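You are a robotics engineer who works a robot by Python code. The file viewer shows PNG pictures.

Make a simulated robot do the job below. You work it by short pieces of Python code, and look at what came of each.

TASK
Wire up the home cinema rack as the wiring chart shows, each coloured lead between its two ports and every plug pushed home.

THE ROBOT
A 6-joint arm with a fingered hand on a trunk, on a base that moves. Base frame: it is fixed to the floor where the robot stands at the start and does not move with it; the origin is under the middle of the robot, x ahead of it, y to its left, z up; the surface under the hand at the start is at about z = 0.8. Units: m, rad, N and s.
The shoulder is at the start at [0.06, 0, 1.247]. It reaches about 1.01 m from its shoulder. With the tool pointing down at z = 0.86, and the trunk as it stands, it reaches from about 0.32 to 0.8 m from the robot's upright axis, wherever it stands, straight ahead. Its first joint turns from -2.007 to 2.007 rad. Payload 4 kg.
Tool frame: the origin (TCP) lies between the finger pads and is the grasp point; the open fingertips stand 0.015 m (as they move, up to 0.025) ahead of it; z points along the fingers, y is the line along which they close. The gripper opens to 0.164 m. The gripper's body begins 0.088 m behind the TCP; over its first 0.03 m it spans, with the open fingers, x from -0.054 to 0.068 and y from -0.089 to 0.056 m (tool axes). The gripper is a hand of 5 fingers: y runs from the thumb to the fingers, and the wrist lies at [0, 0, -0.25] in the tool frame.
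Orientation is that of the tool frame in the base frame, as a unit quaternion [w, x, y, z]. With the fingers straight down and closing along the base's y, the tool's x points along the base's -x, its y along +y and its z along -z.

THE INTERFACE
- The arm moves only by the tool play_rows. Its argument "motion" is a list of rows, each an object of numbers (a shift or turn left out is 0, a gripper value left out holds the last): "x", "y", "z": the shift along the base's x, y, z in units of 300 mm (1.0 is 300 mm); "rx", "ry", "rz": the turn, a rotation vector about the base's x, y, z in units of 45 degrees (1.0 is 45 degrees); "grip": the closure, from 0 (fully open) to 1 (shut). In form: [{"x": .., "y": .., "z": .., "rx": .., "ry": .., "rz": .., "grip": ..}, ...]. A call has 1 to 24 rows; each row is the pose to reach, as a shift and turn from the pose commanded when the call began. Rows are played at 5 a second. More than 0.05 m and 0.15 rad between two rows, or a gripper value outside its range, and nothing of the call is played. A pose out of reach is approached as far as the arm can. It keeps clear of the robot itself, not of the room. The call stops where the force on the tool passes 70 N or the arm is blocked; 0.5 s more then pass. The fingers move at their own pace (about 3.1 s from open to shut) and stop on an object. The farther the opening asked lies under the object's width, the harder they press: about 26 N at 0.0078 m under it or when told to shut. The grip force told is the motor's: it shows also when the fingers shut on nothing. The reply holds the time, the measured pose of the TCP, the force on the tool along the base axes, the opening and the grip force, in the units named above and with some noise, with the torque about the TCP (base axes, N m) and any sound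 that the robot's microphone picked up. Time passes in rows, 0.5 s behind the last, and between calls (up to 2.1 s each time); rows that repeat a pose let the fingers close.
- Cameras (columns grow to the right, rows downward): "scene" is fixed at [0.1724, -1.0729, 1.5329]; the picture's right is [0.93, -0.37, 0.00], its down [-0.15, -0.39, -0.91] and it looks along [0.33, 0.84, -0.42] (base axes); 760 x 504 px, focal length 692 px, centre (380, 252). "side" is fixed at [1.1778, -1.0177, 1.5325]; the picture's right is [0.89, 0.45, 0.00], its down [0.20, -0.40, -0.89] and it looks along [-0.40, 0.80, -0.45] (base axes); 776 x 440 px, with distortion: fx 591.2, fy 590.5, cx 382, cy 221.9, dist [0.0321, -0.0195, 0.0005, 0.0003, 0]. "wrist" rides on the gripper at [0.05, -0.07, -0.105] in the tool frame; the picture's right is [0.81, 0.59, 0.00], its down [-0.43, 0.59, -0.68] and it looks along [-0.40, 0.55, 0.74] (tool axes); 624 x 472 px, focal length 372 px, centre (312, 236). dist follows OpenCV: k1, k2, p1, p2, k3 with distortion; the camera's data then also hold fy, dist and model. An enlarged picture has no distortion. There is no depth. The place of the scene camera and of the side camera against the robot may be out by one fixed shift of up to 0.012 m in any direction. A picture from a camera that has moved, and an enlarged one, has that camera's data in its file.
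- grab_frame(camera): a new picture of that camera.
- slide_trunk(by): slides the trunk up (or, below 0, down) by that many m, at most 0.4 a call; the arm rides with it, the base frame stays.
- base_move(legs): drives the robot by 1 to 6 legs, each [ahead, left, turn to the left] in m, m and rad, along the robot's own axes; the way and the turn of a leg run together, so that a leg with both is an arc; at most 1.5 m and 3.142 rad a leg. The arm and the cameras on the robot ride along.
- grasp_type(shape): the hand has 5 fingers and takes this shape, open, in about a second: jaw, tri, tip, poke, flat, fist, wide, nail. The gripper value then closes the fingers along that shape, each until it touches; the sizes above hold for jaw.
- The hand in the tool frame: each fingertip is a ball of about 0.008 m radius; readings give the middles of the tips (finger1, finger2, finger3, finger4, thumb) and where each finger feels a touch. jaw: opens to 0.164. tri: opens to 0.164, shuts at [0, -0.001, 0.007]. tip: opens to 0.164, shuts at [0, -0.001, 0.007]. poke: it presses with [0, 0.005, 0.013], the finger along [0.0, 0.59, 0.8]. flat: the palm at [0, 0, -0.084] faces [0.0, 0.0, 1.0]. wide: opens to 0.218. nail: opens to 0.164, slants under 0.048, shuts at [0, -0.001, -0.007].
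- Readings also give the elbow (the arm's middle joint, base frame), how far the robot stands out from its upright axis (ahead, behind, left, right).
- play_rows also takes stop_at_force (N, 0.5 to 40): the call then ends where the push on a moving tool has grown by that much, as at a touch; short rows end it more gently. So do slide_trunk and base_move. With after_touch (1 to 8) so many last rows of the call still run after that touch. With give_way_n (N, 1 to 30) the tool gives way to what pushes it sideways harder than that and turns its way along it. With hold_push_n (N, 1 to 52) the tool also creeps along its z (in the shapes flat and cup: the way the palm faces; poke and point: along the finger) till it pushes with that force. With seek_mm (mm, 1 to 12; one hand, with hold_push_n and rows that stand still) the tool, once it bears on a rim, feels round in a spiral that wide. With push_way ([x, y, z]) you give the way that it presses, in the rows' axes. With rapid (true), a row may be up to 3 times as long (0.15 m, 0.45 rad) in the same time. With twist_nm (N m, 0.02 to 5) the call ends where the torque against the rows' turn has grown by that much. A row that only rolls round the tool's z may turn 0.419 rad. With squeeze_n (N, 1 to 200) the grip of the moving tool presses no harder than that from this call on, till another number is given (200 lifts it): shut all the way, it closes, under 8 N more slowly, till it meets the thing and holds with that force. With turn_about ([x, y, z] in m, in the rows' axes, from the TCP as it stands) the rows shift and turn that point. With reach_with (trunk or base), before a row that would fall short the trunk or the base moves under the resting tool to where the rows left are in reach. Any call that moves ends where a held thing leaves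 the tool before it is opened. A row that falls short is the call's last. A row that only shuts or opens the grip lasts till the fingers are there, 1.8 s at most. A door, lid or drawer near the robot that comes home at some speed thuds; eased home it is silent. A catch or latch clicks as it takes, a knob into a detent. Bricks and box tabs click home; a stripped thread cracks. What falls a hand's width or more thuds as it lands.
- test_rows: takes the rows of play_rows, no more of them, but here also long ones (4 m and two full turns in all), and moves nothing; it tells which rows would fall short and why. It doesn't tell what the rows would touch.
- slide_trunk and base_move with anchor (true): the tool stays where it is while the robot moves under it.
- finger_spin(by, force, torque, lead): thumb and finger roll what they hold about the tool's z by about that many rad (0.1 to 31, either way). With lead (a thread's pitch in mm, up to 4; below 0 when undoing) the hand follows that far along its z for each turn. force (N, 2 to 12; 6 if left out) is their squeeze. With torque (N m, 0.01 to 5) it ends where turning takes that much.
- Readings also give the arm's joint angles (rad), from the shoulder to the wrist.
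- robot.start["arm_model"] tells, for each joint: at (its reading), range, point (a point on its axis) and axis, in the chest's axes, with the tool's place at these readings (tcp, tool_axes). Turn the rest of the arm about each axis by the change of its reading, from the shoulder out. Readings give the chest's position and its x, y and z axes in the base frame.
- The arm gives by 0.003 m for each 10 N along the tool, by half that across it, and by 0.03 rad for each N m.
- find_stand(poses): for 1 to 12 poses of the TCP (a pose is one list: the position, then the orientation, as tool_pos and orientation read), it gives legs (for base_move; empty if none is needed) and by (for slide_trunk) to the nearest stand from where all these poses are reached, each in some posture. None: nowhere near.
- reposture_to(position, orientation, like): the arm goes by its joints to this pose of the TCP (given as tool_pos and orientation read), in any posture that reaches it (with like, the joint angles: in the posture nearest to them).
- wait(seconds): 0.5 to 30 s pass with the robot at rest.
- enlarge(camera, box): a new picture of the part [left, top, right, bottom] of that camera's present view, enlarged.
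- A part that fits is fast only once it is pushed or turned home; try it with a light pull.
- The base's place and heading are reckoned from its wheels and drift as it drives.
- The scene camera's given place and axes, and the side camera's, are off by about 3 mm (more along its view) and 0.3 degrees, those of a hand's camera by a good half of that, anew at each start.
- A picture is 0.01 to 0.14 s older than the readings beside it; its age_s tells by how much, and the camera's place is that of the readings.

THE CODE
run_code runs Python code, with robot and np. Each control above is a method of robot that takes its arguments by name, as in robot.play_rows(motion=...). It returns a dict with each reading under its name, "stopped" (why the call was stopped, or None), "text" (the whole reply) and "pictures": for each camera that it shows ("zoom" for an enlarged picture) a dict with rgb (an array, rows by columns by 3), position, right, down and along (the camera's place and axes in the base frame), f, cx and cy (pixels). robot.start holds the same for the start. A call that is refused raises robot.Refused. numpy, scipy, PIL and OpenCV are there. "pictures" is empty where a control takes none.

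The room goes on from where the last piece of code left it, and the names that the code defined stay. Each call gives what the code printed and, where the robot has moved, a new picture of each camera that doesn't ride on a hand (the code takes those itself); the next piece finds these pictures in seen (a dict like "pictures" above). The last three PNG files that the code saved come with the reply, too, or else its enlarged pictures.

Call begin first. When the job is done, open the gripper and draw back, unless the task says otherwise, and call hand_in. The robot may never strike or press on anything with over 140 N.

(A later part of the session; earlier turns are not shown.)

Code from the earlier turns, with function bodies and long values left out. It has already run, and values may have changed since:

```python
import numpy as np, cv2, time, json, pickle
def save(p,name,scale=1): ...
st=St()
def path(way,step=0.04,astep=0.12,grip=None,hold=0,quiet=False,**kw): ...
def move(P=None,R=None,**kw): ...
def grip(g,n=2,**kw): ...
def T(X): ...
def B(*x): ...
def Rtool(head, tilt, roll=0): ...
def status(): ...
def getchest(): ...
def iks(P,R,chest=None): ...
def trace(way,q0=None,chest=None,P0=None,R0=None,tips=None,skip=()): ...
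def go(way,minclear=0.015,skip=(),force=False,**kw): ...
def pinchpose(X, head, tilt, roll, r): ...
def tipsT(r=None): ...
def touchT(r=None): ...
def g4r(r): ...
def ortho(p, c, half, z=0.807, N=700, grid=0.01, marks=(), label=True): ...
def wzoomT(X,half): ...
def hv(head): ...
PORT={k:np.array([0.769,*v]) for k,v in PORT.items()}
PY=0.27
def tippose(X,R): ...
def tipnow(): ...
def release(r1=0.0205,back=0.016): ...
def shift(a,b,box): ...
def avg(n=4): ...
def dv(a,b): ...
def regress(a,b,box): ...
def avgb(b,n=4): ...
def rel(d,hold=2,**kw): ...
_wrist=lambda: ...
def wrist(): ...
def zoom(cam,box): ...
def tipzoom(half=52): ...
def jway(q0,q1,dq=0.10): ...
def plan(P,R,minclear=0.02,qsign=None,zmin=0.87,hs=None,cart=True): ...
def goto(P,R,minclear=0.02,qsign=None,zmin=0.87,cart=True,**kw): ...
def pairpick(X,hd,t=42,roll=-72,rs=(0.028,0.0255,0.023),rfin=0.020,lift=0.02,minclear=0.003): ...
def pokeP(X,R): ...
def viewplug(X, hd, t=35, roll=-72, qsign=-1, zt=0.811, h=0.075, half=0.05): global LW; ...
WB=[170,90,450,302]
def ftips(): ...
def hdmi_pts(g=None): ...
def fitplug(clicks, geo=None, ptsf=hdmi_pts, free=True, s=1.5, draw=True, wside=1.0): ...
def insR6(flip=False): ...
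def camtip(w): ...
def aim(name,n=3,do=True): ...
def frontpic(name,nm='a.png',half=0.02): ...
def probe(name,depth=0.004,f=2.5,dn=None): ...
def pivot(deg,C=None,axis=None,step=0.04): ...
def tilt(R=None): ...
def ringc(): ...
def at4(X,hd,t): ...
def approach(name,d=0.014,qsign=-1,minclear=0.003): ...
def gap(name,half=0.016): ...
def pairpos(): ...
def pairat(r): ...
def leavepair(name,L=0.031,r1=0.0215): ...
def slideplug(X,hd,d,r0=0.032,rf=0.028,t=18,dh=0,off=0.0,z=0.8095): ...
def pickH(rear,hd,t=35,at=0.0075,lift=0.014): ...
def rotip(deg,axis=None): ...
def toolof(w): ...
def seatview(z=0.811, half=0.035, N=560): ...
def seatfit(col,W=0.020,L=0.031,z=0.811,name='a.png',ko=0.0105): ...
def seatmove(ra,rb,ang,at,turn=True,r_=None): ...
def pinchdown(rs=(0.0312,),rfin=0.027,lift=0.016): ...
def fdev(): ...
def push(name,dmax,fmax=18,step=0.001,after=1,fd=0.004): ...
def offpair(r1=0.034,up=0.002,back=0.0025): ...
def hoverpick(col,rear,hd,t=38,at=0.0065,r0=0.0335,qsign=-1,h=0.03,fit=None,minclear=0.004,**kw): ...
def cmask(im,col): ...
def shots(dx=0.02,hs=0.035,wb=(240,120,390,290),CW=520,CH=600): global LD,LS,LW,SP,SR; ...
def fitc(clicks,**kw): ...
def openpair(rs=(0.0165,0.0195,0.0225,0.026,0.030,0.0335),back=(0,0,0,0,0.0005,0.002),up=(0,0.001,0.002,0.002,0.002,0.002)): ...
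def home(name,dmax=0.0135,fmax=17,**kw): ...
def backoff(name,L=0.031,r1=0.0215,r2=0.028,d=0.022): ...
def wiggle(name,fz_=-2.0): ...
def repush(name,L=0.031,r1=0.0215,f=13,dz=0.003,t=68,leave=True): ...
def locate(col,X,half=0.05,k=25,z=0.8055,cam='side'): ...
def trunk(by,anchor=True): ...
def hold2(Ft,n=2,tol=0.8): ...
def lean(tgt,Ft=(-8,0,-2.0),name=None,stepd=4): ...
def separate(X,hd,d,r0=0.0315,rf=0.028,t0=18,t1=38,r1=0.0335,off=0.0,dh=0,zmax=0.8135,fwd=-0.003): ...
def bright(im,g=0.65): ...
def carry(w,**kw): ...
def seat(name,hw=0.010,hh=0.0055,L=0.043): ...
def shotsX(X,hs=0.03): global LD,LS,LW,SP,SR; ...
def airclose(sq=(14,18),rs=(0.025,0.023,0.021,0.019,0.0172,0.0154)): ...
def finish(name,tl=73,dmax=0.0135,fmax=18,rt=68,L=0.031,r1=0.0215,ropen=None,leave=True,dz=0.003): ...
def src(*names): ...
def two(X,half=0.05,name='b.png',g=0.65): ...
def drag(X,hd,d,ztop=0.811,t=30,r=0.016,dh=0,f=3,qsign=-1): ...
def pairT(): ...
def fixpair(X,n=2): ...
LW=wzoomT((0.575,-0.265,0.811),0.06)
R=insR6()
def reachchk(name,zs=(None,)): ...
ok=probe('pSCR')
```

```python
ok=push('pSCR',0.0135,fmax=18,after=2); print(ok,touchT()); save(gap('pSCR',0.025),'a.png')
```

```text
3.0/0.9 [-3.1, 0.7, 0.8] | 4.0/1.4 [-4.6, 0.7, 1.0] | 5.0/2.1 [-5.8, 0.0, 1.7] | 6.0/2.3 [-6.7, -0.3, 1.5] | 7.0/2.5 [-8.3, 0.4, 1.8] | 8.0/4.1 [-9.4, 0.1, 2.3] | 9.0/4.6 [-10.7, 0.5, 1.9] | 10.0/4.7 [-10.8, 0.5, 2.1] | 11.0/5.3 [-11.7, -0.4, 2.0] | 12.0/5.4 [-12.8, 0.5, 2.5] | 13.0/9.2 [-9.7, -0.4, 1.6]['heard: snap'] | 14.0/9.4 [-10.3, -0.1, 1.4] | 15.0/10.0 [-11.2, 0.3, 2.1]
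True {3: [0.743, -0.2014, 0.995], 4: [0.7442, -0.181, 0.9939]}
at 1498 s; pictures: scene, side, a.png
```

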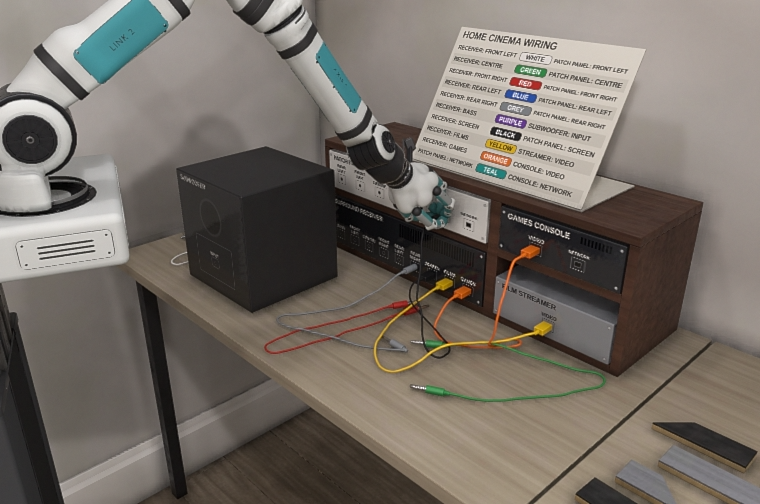

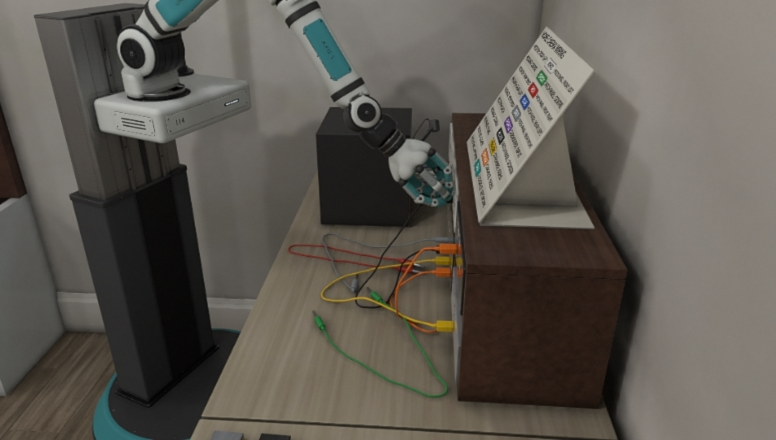

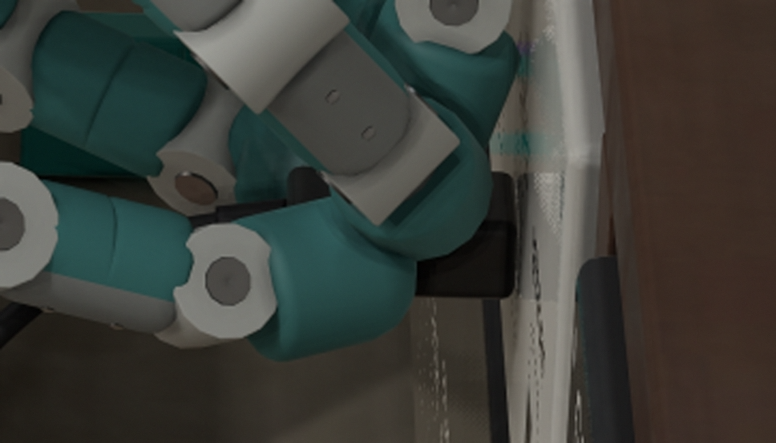

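```python
def letgo(name,tl=76,rt=76,L=0.031,r1=0.0215,ropen=None,leave=True,dz=0.004):
    lean(tl); print('pair',((tipsT()[2:4]-PORT[name])*1000).round(1).tolist(),hold2((-3,0,-1.5),n=3).round(1))
    openpair(**(ropen or {}))
    pt_=lambda: [k for k in touchT() if k in (3,4)]
    if pt_(): offpair(r1=(st.r['opening']+0.016)/2+0.003)
    if pt_(): print('STILL TOUCHING'); return False
    repush(name,L=L,r1=r1,t=rt,leave=leave,dz=dz); return True
if letgo('pSCR'): seat('pSCR')
status()
```

```text
[(50, [-7.5, 0.0, -0.9], False), (54, [-7.7, 0.6, -2.4], False), (58, [-7.6, 0.5, -2.6], True), (61, [-7.8, -0.1, -0.6], True), (62, [-8.1, -0.1, -1.4], True), (64, [-7.5, -0.0, -1.8], True), (65, [-7.9, 0.3, -2.7], True), (69, [-7.8, -0.1, -2.0], False), (73, [-7.8, 0.8, -3.2], False), (76, [-7.8, 0.2, -1.2], False)]
pair [[-22.1, -16.1, 4.0], [-22.3, 13.9, 6.1]] [-2.1  0.6 -3.6]
open 0.0522 [ 0.3  0.3 -0.8] {} []
behind {} [[-47.5, -9.9, 6.5], [-46.6, 11.8, 7.7]]
[(-44.3, -0.6), (-43.6, -2.5), (-43.8, -5.3), (-42.9, -8.7), (-42.3, -10.4), (-41.7, -13.1)] [-13.1   0.7   0.8] {3: [0.7342, -0.2031, 0.9949], 4: [0.7343, -0.1814, 0.9927]}
[[-13.0, -0.4, 0.0], [-13.3, -0.3, -0.6], [-12.8, -0.3, -1.5], [-13.1, 0.1, -2.0], [-13.5, -0.1, -2.8]] [-15.4   0.2  -1.6] []
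left None {}
T [ 0.7032 -0.1919  1.0588] q [-0.212, 0.786, 0.029, 0.58] F [-0.5, 0.4, 0.3] open 0.0403 gf 0.1 J [0.016, 0.796, 0.0, 2.044, -0.454, -1.056, 2.019] base [0.0003, -0.0001, 0.005] trunk [-0.803, 0.187]
at 1556 s; pictures: scene, side, b.png
```

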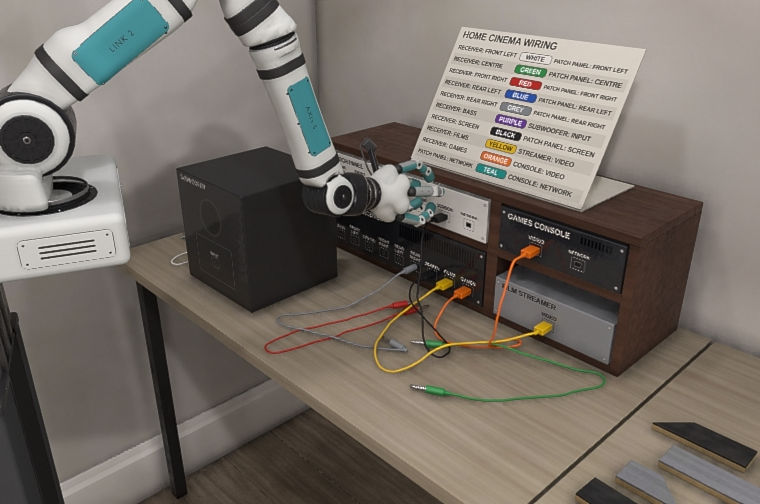

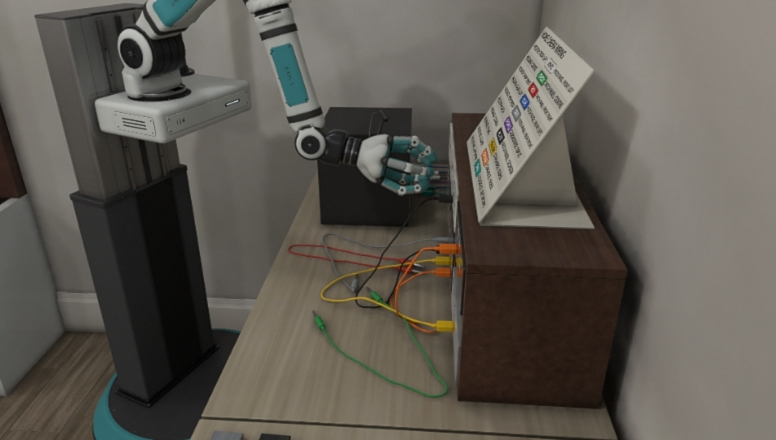

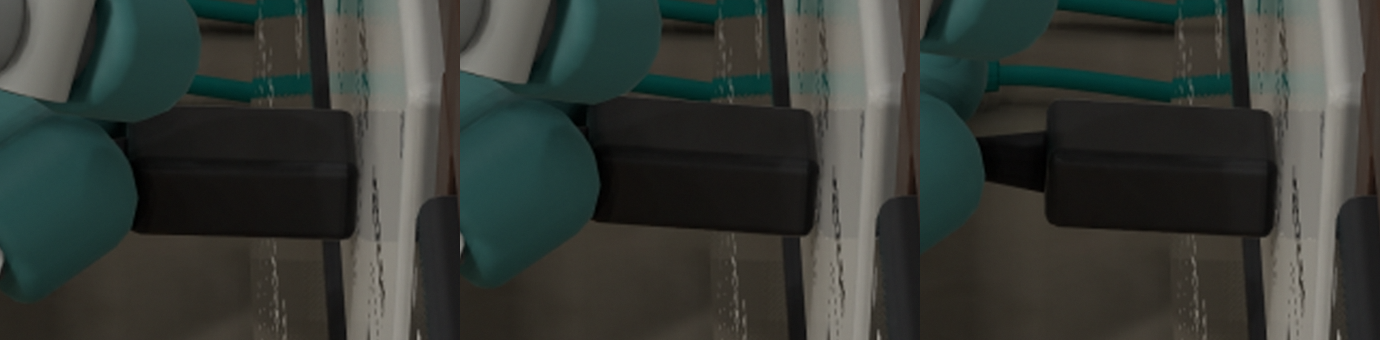

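```python
go([(st.P+B(-0.13,-0.03,0.0),st.R)],step=0.025,minclear=0.004)
viewplug((0.552,-0.27),85,t=32,h=0.075,half=0.08)
save(bright(ortho(LW,(0.552,-0.28),0.08,z=0.8068)),'a.png')
two((0.56,-0.29,0.81),0.07)
status()
```

```text
T [ 0.5521 -0.2819  0.904 ] q [-0.245, 0.685, 0.674, 0.128] F [-0.2, -0.1, 0.6] open 0.1137 gf 0.0 J [0.297, 1.096, 0.0, 1.349, -2.623, -1.094, 2.525] base [0.0003, -0.0001, 0.005] trunk [-0.803, 0.187]
at 1563 s; pictures: scene, side, a.png, b.png
```

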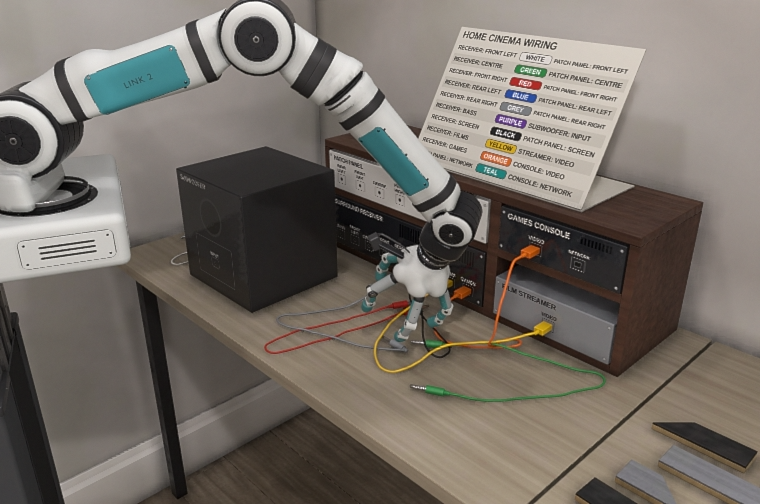

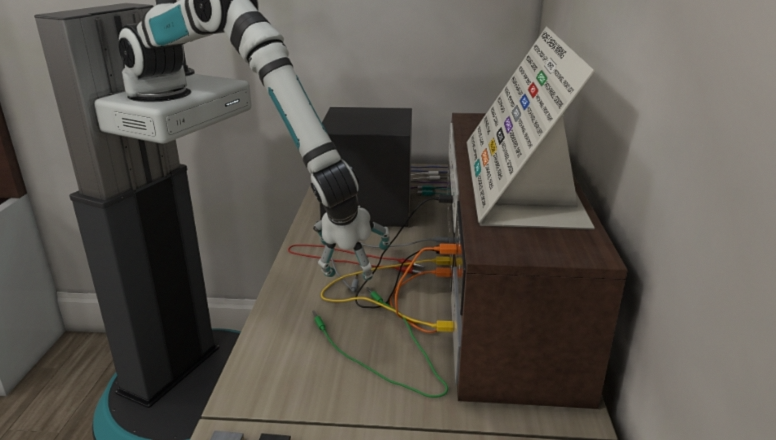

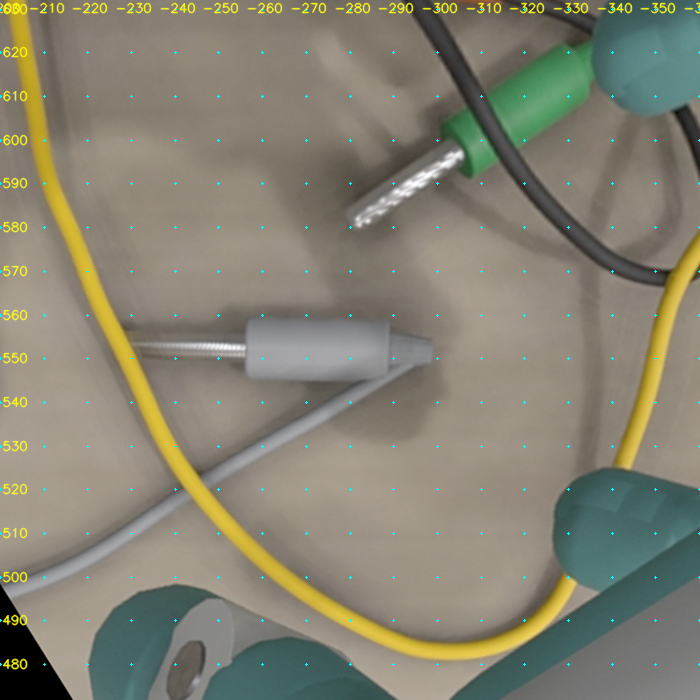

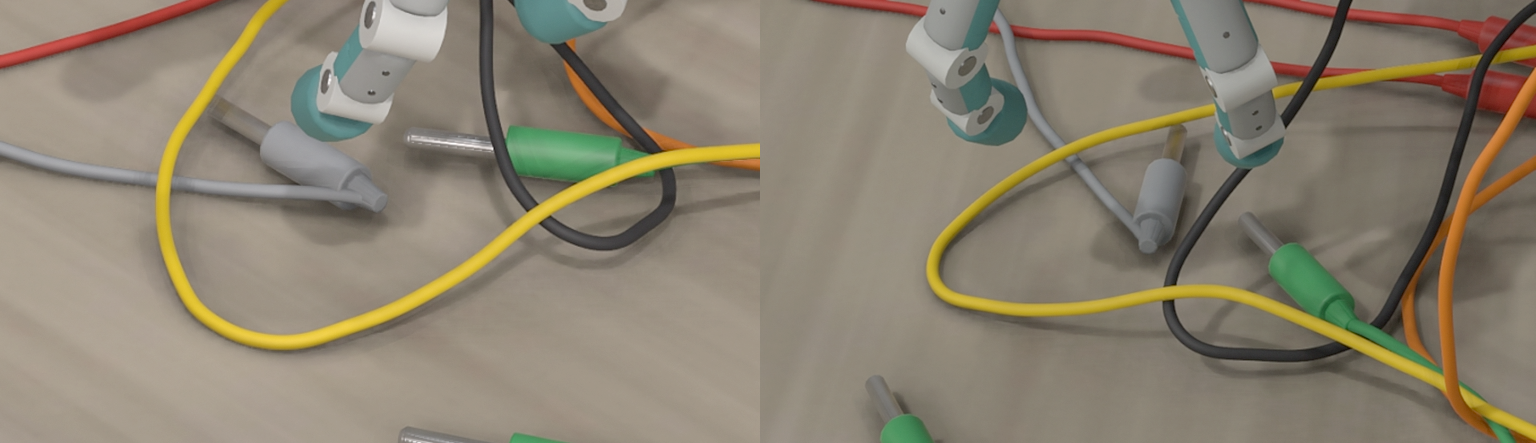

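```python
hoverpick(None,(0.5515,-0.289,0.808),86,t=38,at=0.010,r0=0.031,h=0.016)
save(bright(seatview(0.8068)),'a.png'); print(tipsT().round(4),st.r['joint angles'])
```

```text
[[ 0.5574 -0.2352  0.8587]
 [ 0.5861 -0.2538  0.8454]
 [ 0.5723 -0.2799  0.8236]
 [ 0.5359 -0.2774  0.8247]
 [ 0.5264 -0.2495  0.8449]] [0.297, 1.276, 0.0, 1.21, -2.557, -1.15, 2.464]
at 1567 s; pictures: scene, side, a.png
```

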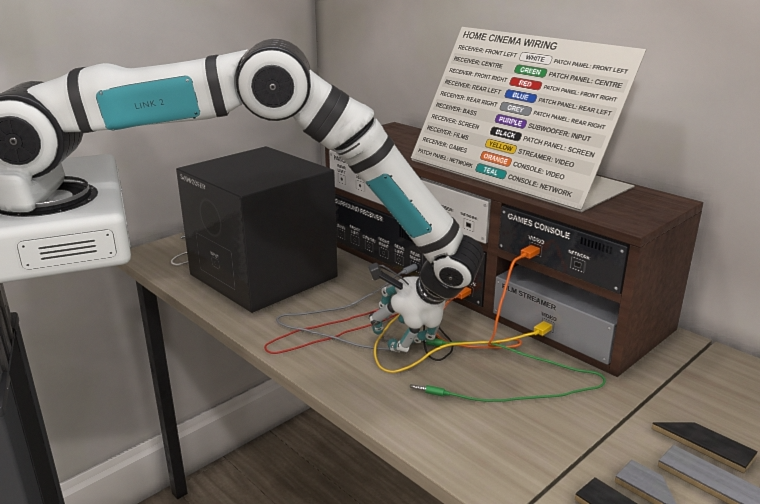

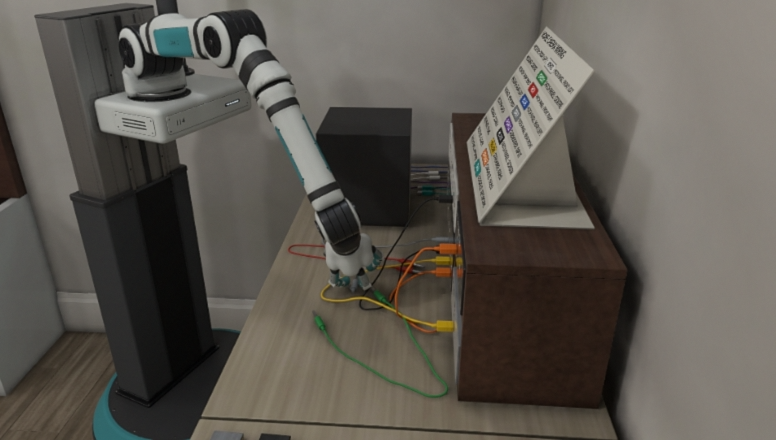

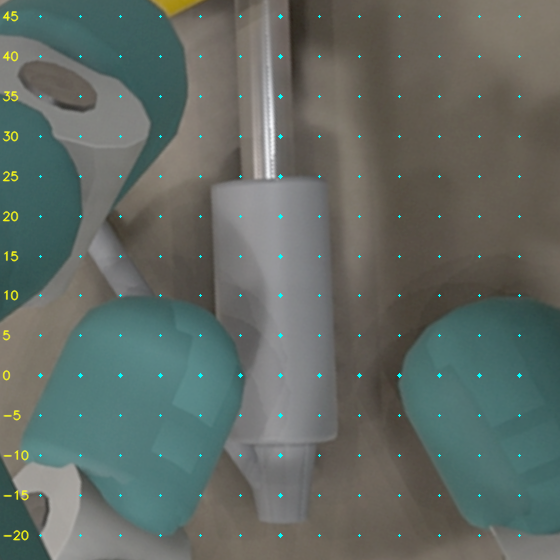

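```python
seatmove(-0.008,0.0003,2,0.008)
go([(st.P+[0,0,-0.006],st.R)],minclear=0.002,skip=('table',),quiet=True)
pinchdown(rs=(0.028,0.0255),rfin=0.0215,lift=0)
print(touchT(),ftips(),st.r['opening'],st.r['grip_force'])
move(st.P+[0,0,0.002],quiet=True); move(st.P-B(hv(88))*0.006,step=0.003,quiet=True)
move(st.P+[0,0,0.012],step=0.004,hold=2,quiet=True); print(touchT(),ftips())
save(bright(zoom('wrist',WB)['rgb'],0.75),'a.png'); two(pairT()+[0,0.01,0],0.04)
```

```text
down [0.809  0.8095] {}
{3: [0.5581, -0.2749, 0.8083], 4: [0.5441, -0.2745, 0.8088]} [[20.9, -5.9, 6.4], [11.8, 16.9, 5.7], [-14.4, 19.0, 8.2], [-21.8, -7.2, 6.5], [-0.4, -21.3, 7.2]] 0.027 0.1
{} [[20.9, -5.9, 6.4], [11.8, 16.9, 5.7], [-13.0, 16.7, 5.5], [-19.5, -5.2, 5.2], [-0.4, -21.3, 7.2]]
at 1579 s; pictures: scene, side, a.png, b.png
```

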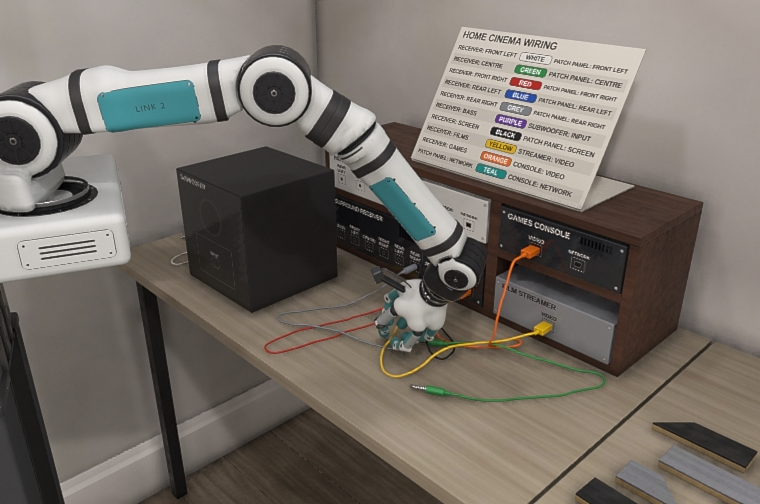

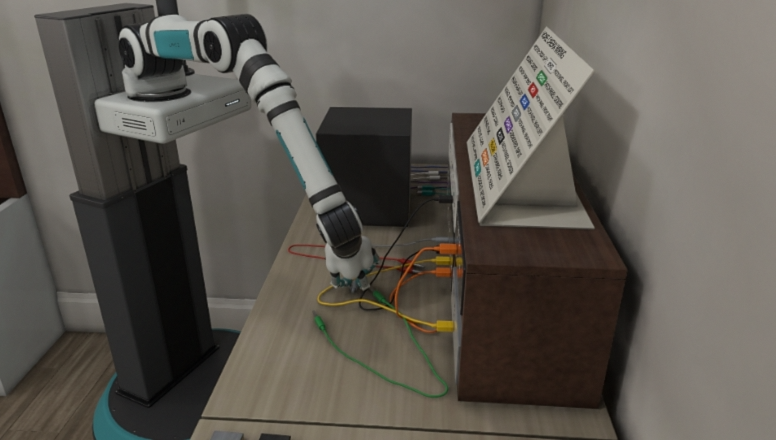

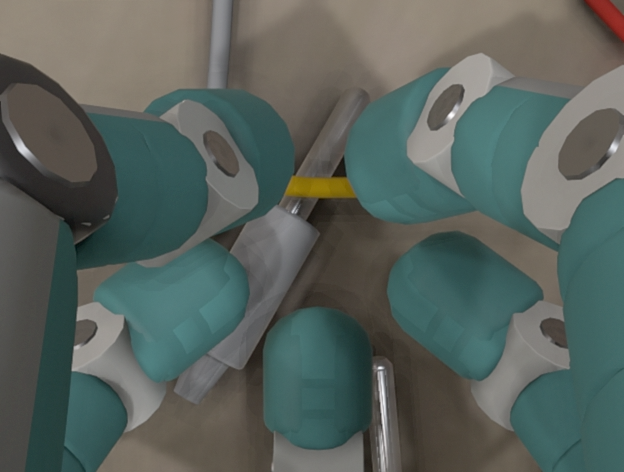

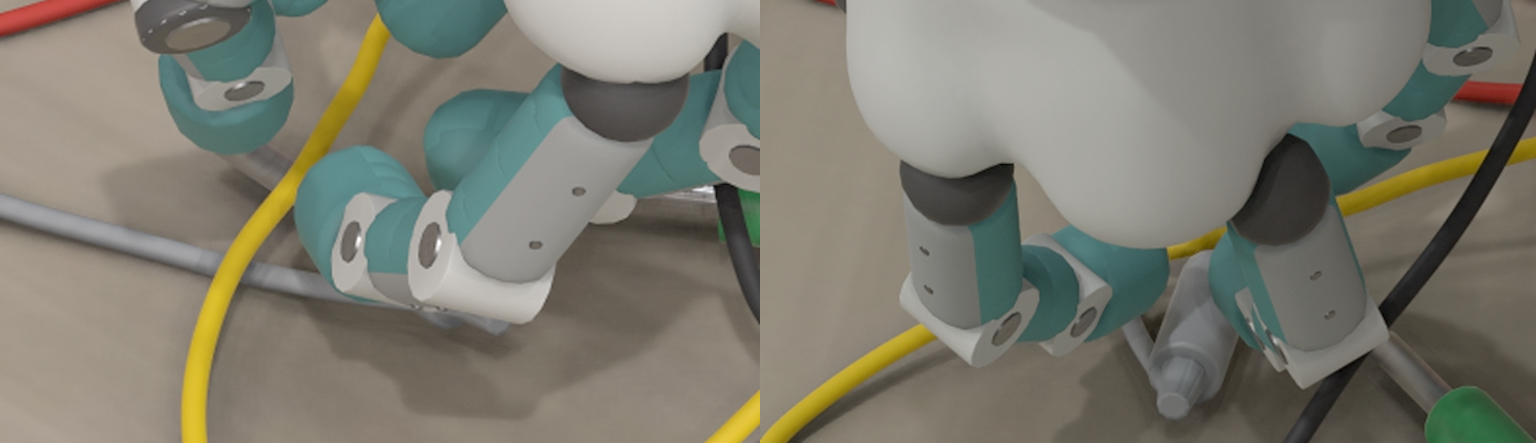

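```python
go([(st.P+[0,0,0.02],st.R)],step=0.008,minclear=0.002,skip=('table',),quiet=True)
grip(g4r(0.03),2)
P,R=pinchpose(B(0.552,-0.290,0.808+0.045),88,15,-72,0.03)
go([(P,R)],step=0.01,astep=0.06,hold=2,minclear=0.004,skip=('table',))
LW=wzoomT((0.552,-0.265,0.807),0.08)
save(bright(ortho(LW,(0.552,-0.27),0.07,z=0.8068)),'a.png')
two((0.55,-0.28,0.81),0.07); status()
```

```text
T [ 0.5532 -0.2663  0.8627] q [-0.12, 0.69, 0.712, 0.058] F [1.0, 0.4, -0.7] open 0.0445 gf 0.1 J [0.176, 1.038, 0.0, 1.508, -2.801, -0.757, 2.665] base [0.0003, -0.0001, 0.005] trunk [-0.803, 0.187]
at 1583 s; pictures: scene, side, a.png, b.png
```

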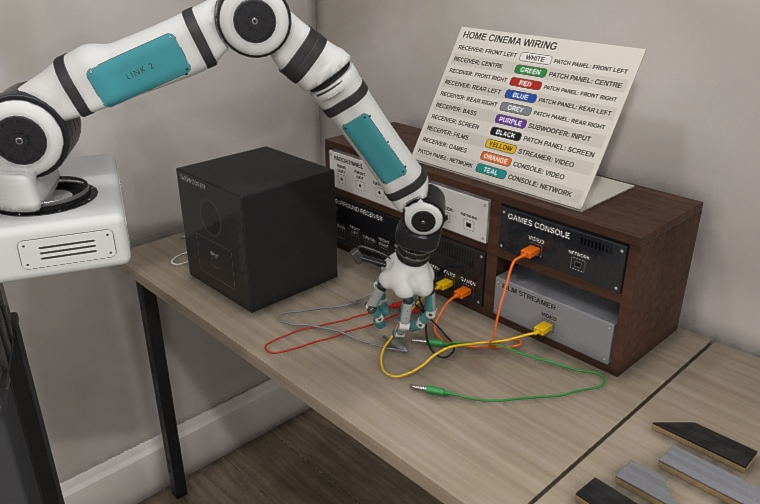

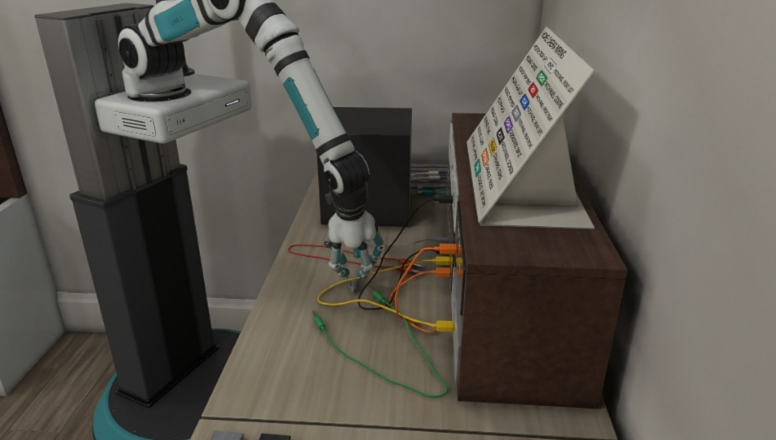

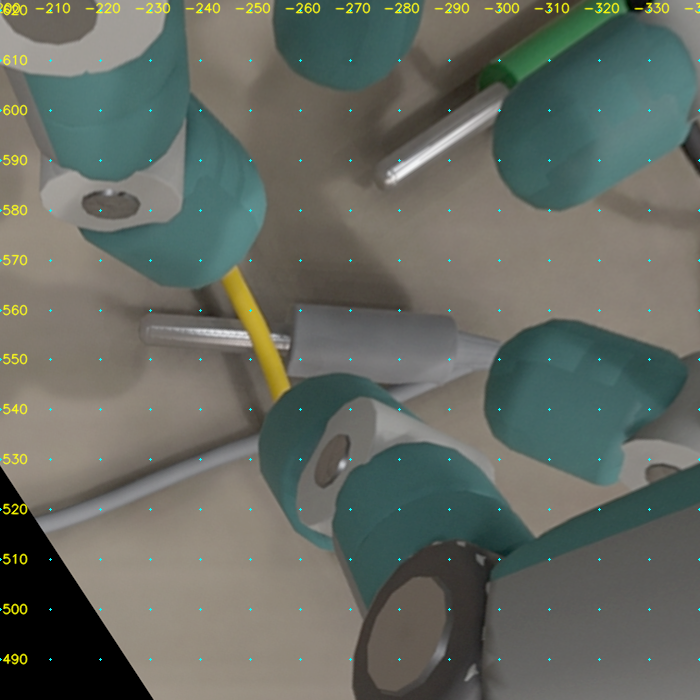

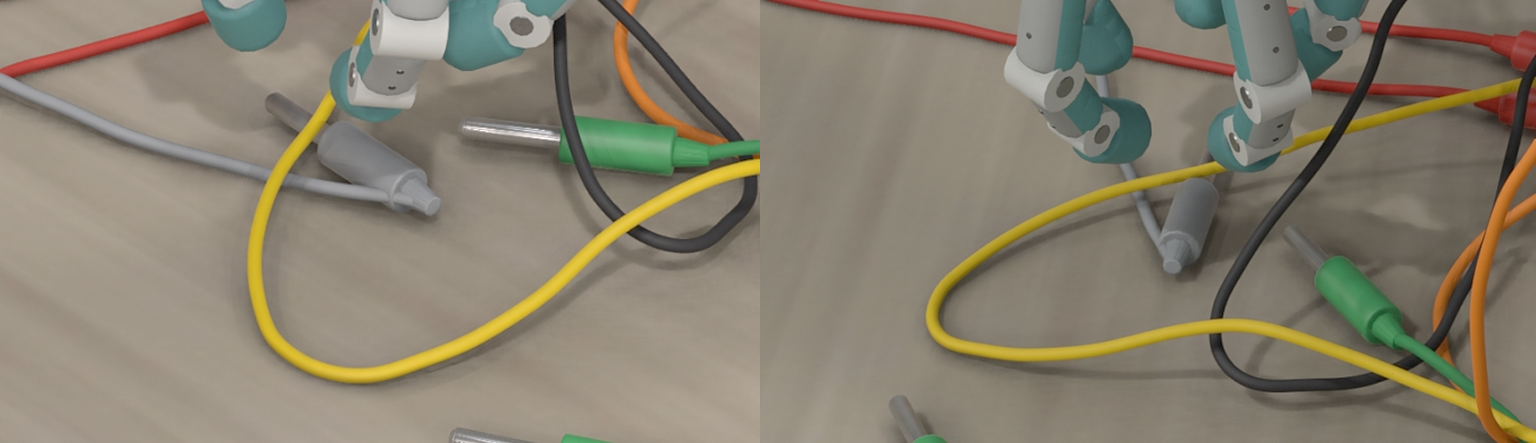

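```python
hd=86
w=[pinchpose(B(0.5535,-0.281,0.8135+0.012),hd,22,-72,0.03),pinchpose(B(0.5535,-0.281,0.8135),hd,22,-72,0.03)]
go(w,step=0.008,astep=0.06,hold=2,minclear=0.004,skip=('table',)); fixpair((0.5535,-0.281)); print(tipsT().round(4),touchT())
r=move(st.P+B(hv(hd))*0.070,step=0.005,hold=2,quiet=True); print(touchT(),T(r['mean force']).round(1))
move(st.P+B(hv(hd))*-0.01+[0,0,0.01],step=0.005,quiet=True)
P,R=pinchpose(B(0.552,-0.283,0.808+0.045),hd,15,-72,0.03)
go([(st.P+[0,0,0.02],st.R),(P,R)],step=0.01,astep=0.06,hold=2,minclear=0.004,skip=('table',))
LW=wzoomT((0.552,-0.265,0.807),0.08)
save(bright(ortho(LW,(0.552,-0.26),0.07,z=0.8068)),'a.png')
two((0.55,-0.26,0.81),0.07); status()
```

```text
[[ 0.5573 -0.2299  0.8344]
 [ 0.5831 -0.2521  0.8258]
 [ 0.5715 -0.2819  0.8128]
 [ 0.5356 -0.2797  0.8133]
 [ 0.5272 -0.2466  0.8243]] {}
{} [-0.3 -0.2 -0. ]
T [ 0.555  -0.2603  0.8643] q [-0.118, 0.702, 0.7, 0.062] F [0.4, 0.3, 0.4] open 0.0445 gf 0.1 J [0.169, 1.03, 0.0, 1.529, -2.782, -0.738, 2.691] base [0.0003, -0.0001, 0.005] trunk [-0.803, 0.187]
at 1593 s; pictures: scene, side, a.png, b.png
```

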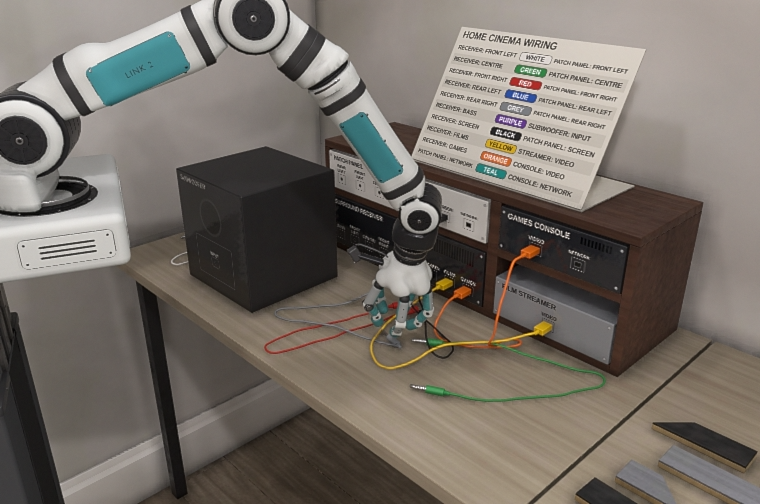

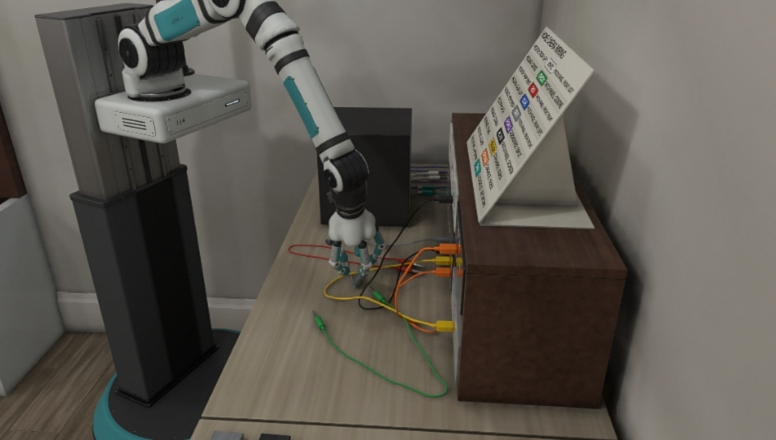

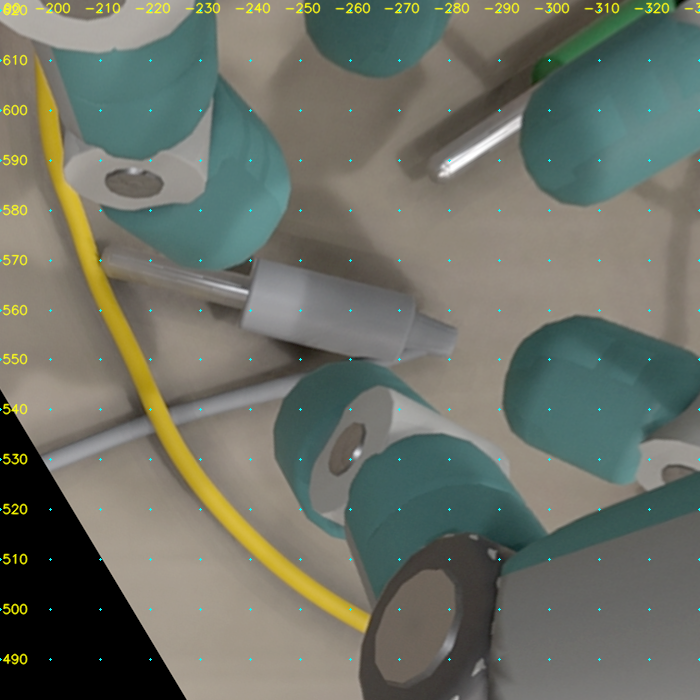

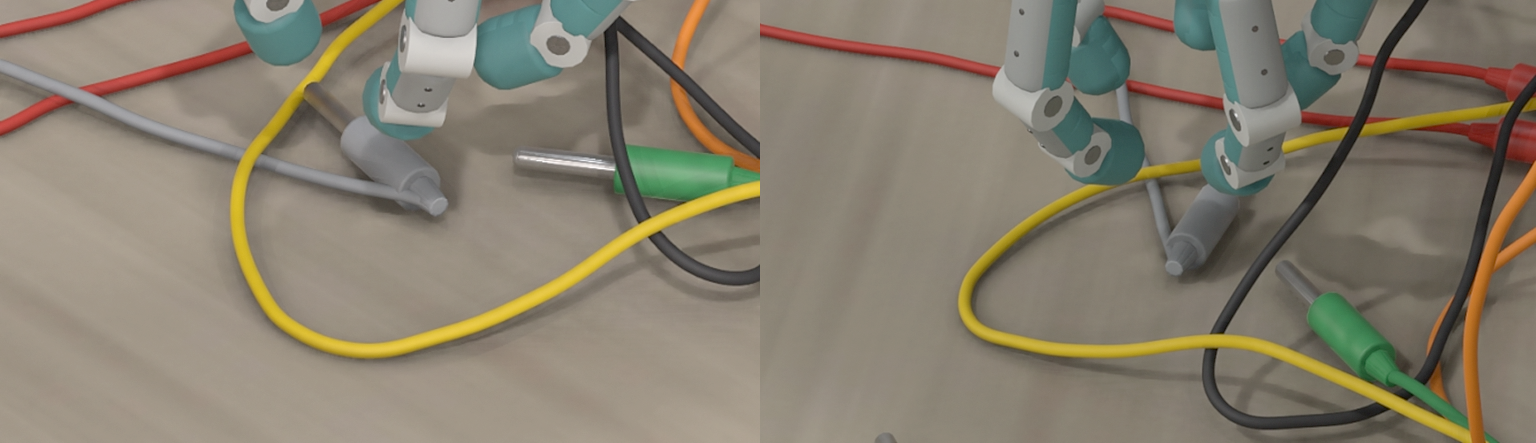

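```python
rear=np.array([0.556,-0.272,0.808]); hd=76.5; X=rear+hv(hd)*0.008
for t in (5,8,15,25,35,45,55):
    P,R=pinchpose(B(X),hd,t,-72,0.026); print(t,[(m,q.round(2).tolist()) for m,q in iks(P,R)])
P,R=B(0.63,-0.13,0.95),Rtool(0,58,-72); print([(m,q.round(2).tolist()) for m,q in iks(P,R)])
```

```text
5 [(0.89, [0.07, 1.09, 0.0, 1.56, 0.17, 0.52, -0.05]), (-0.11, [0.07, 1.09, 0.0, 1.56, -2.97, -0.52, 3.09])]
8 [(0.86, [0.09, 1.1, 0.0, 1.54, 0.26, 0.55, -0.15]), (-0.02, [0.09, 1.1, 0.0, 1.54, -2.88, -0.55, 2.99])]
15 [(0.78, [0.14, 1.12, 0.0, 1.51, 0.43, 0.64, -0.34]), (0.15, [0.14, 1.12, 0.0, 1.51, -2.71, -0.64, 2.8])]
25 [(0.62, [0.21, 1.17, 0.0, 1.43, 0.58, 0.8, -0.52]), (0.31, [0.21, 1.17, 0.0, 1.43, -2.56, -0.8, 2.63])]
35 [(0.44, [0.28, 1.25, 0.0, 1.32, 0.68, 0.97, -0.62]), (0.4, [0.28, 1.25, 0.0, 1.32, -2.46, -0.97, 2.52])]
45 [(0.25, [0.33, 1.34, 0.0, 1.19, -2.39, -1.16, 2.46]), (0.25, [0.33, 1.34, 0.0, 1.19, 0.75, 1.16, -0.68])]
55 [(0.06, [0.38, 1.47, 0.0, 1.03, -2.33, -1.36, 2.45]), (0.06, [0.38, 1.47, 0.0, 1.03, 0.81, 1.36, -0.7])]
[(0.39, [-0.1, 0.85, 0.0, 2.17, -0.31, -0.9, 1.93]), (0.03, [-0.1, 0.85, 0.0, 2.17, 2.83, 0.9, -1.21])]
at 1593 s; pictures: none, as the robot has not moved
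```

```python
r0=0.028; grip(g4r(r0),2)
P,R=pinchpose(B(X+[0,0,0.016]),hd,10,-72,r0)
print(trace([(P,R)],skip=('table',)))
path([(P,R)],step=0.008,astep=0.05,hold=2,quiet=True); fixpair(X); print(tipsT().round(4),st.r['joint angles'])
save(bright(seatview(0.8068,half=0.05,N=700)),'a.png')
```

```text
{'q': array([ 0.1 ,  1.06,  0.  ,  1.56, -2.83, -0.59,  2.94]), 'margin': 0.03, 'maxstep': 0.07, 'err': 0.0, 'clear': {}}
[[ 0.5724 -0.2156  0.8319]
 [ 0.5942 -0.2392  0.8287]
 [ 0.5774 -0.2671  0.8222]
 [ 0.5448 -0.26    0.8223]
 [ 0.5422 -0.2273  0.8266]] [0.103, 1.061, 0.0, 1.566, -2.824, -0.579, 2.936]
at 1597 s; pictures: scene, side, a.png
```

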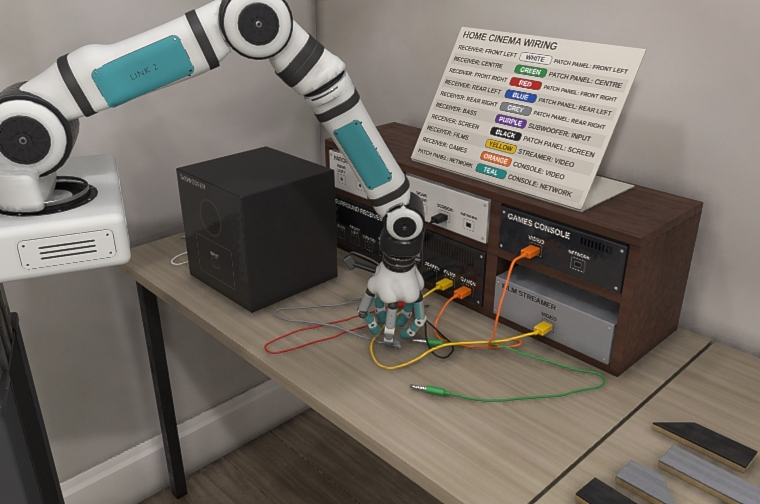

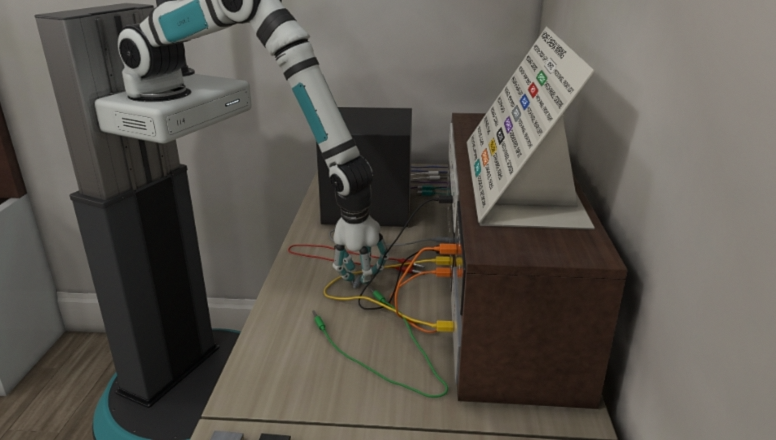

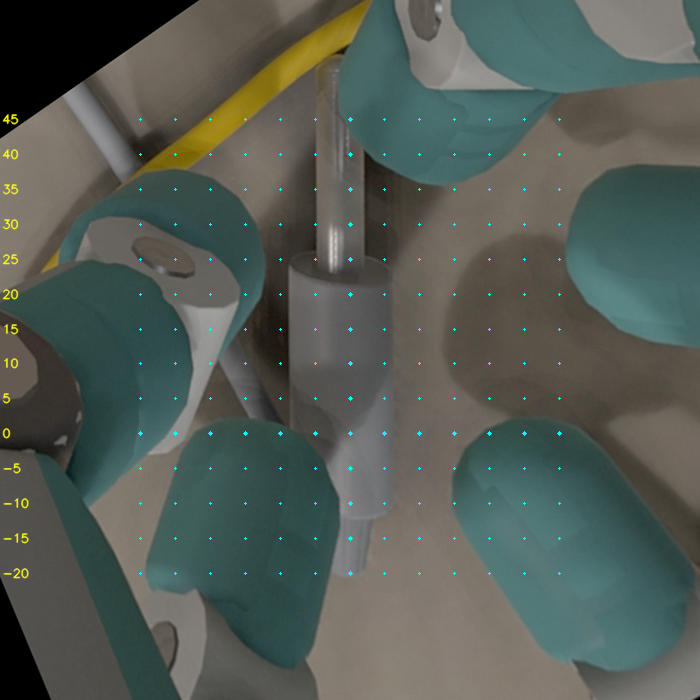

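```python
seatmove(-0.009,0.001,0,0.0075)
move(st.P+[0,0,-0.009],step=0.003,quiet=True)
for i in range(12):
    r=move(st.P+[0,0,-0.001],hold=2,quiet=True); F=T(r['mean force']); print(F.round(1),(tipsT()[:,2]*1000-800).round(1),list(touchT()))
    if F[2]>5: break
print(touchT())
two(pairT()+hv(hd)*0.02,0.035); save(bright(zoom('wrist',WB)['rgb']),'a.png')
```

```text
[-0.5  0.6  0.2] [23.3 20.1 13.6 13.7 18. ] []
[-0.   0.1  0.2] [21.4 18.2 11.7 11.8 16.1] []
[ 0.6 -0.5 -0.1] [20.6 17.4 10.9 10.5 15.3] []
[ 0.2 -0.3 -0. ] [20.6 17.4 10.9 10.5 15.3] []
[-0.2  0.2  1.5] [19.7 16.5 10.  11.9 14.4] [1]
[-0.1 -0.3  3. ] [19.6 16.4  9.9 11.8 14.3] [1, 4]
[0.1 0.2 4.8] [18.8 16.4 10.2 11.8 14.2] [1, 3, 4]
[-0.3  0.2  7.2] [18.5 16.2 10.  11.6 14. ] [1, 3, 4]
{1: [0.569, -0.2141, 0.809], 3: [0.5676, -0.266, 0.8016], 4: [0.5455, -0.2615, 0.8011]}
at 1605 s; pictures: scene, side, b.png, a.png
```

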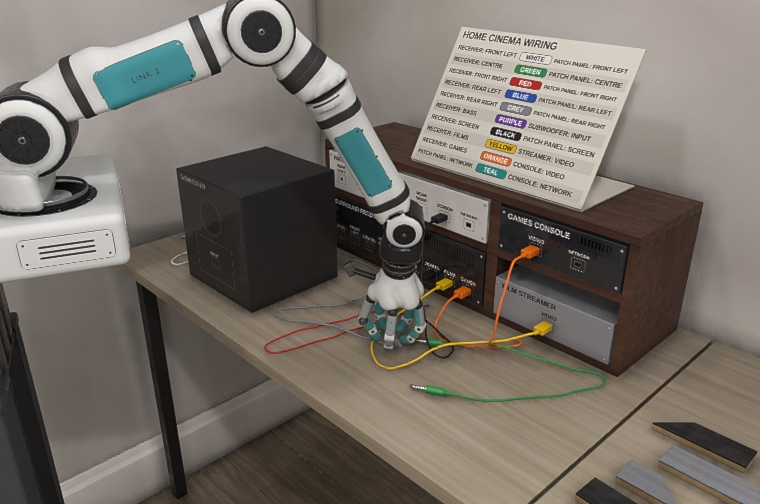

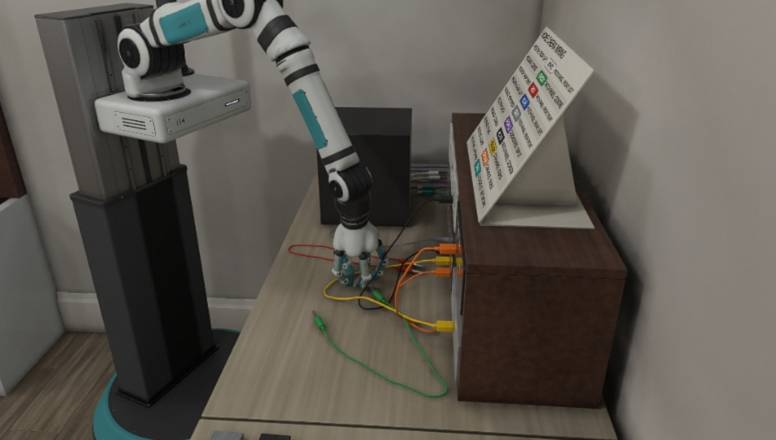

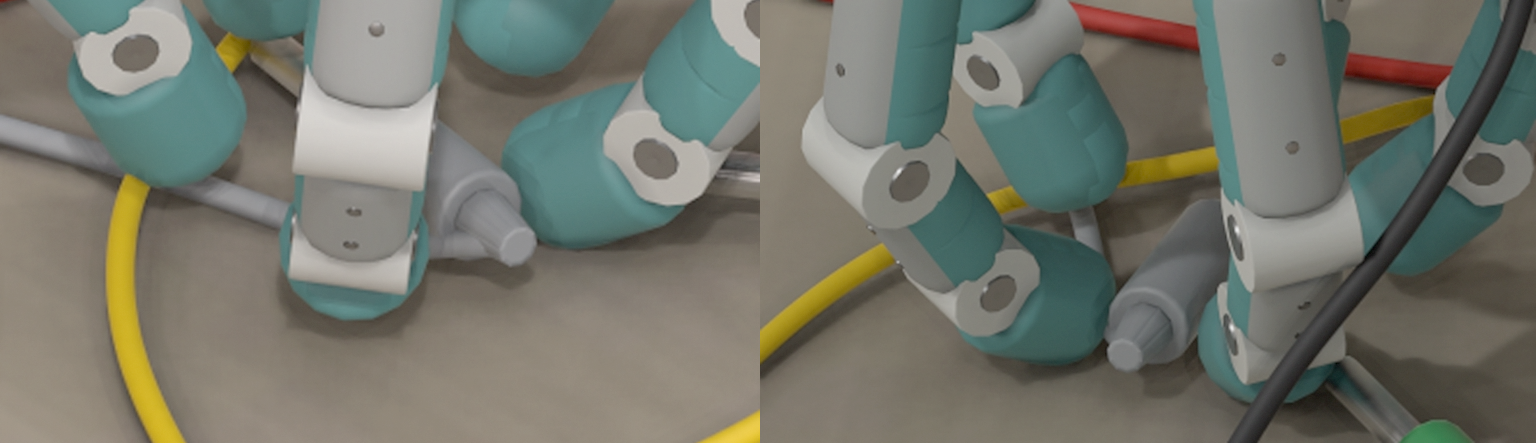

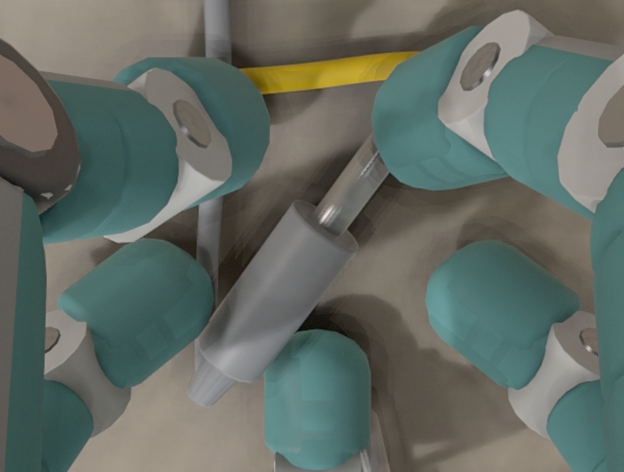

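```python
C=pairT(); C[2]=0.815
w=[pinchpose(B(C),hd,t,-72,0.028) for t in (11,20,30,42)]
path(w,step=0.006,astep=0.06,hold=2,quiet=True); fixpair(C)
print(tipsT().round(4),touchT())
save(bright(seatview(0.8068)),'a.png'); two(pairT()+hv(hd)*0.02,0.05)
```

```text
[[ 0.5661 -0.2275  0.8485]
 [ 0.5891 -0.2482  0.8365]
 [ 0.5738 -0.2681  0.8145]
 [ 0.5403 -0.2597  0.8138]
 [ 0.5372 -0.2346  0.8346]] {}
at 1610 s; pictures: scene, side, a.png, b.png
```

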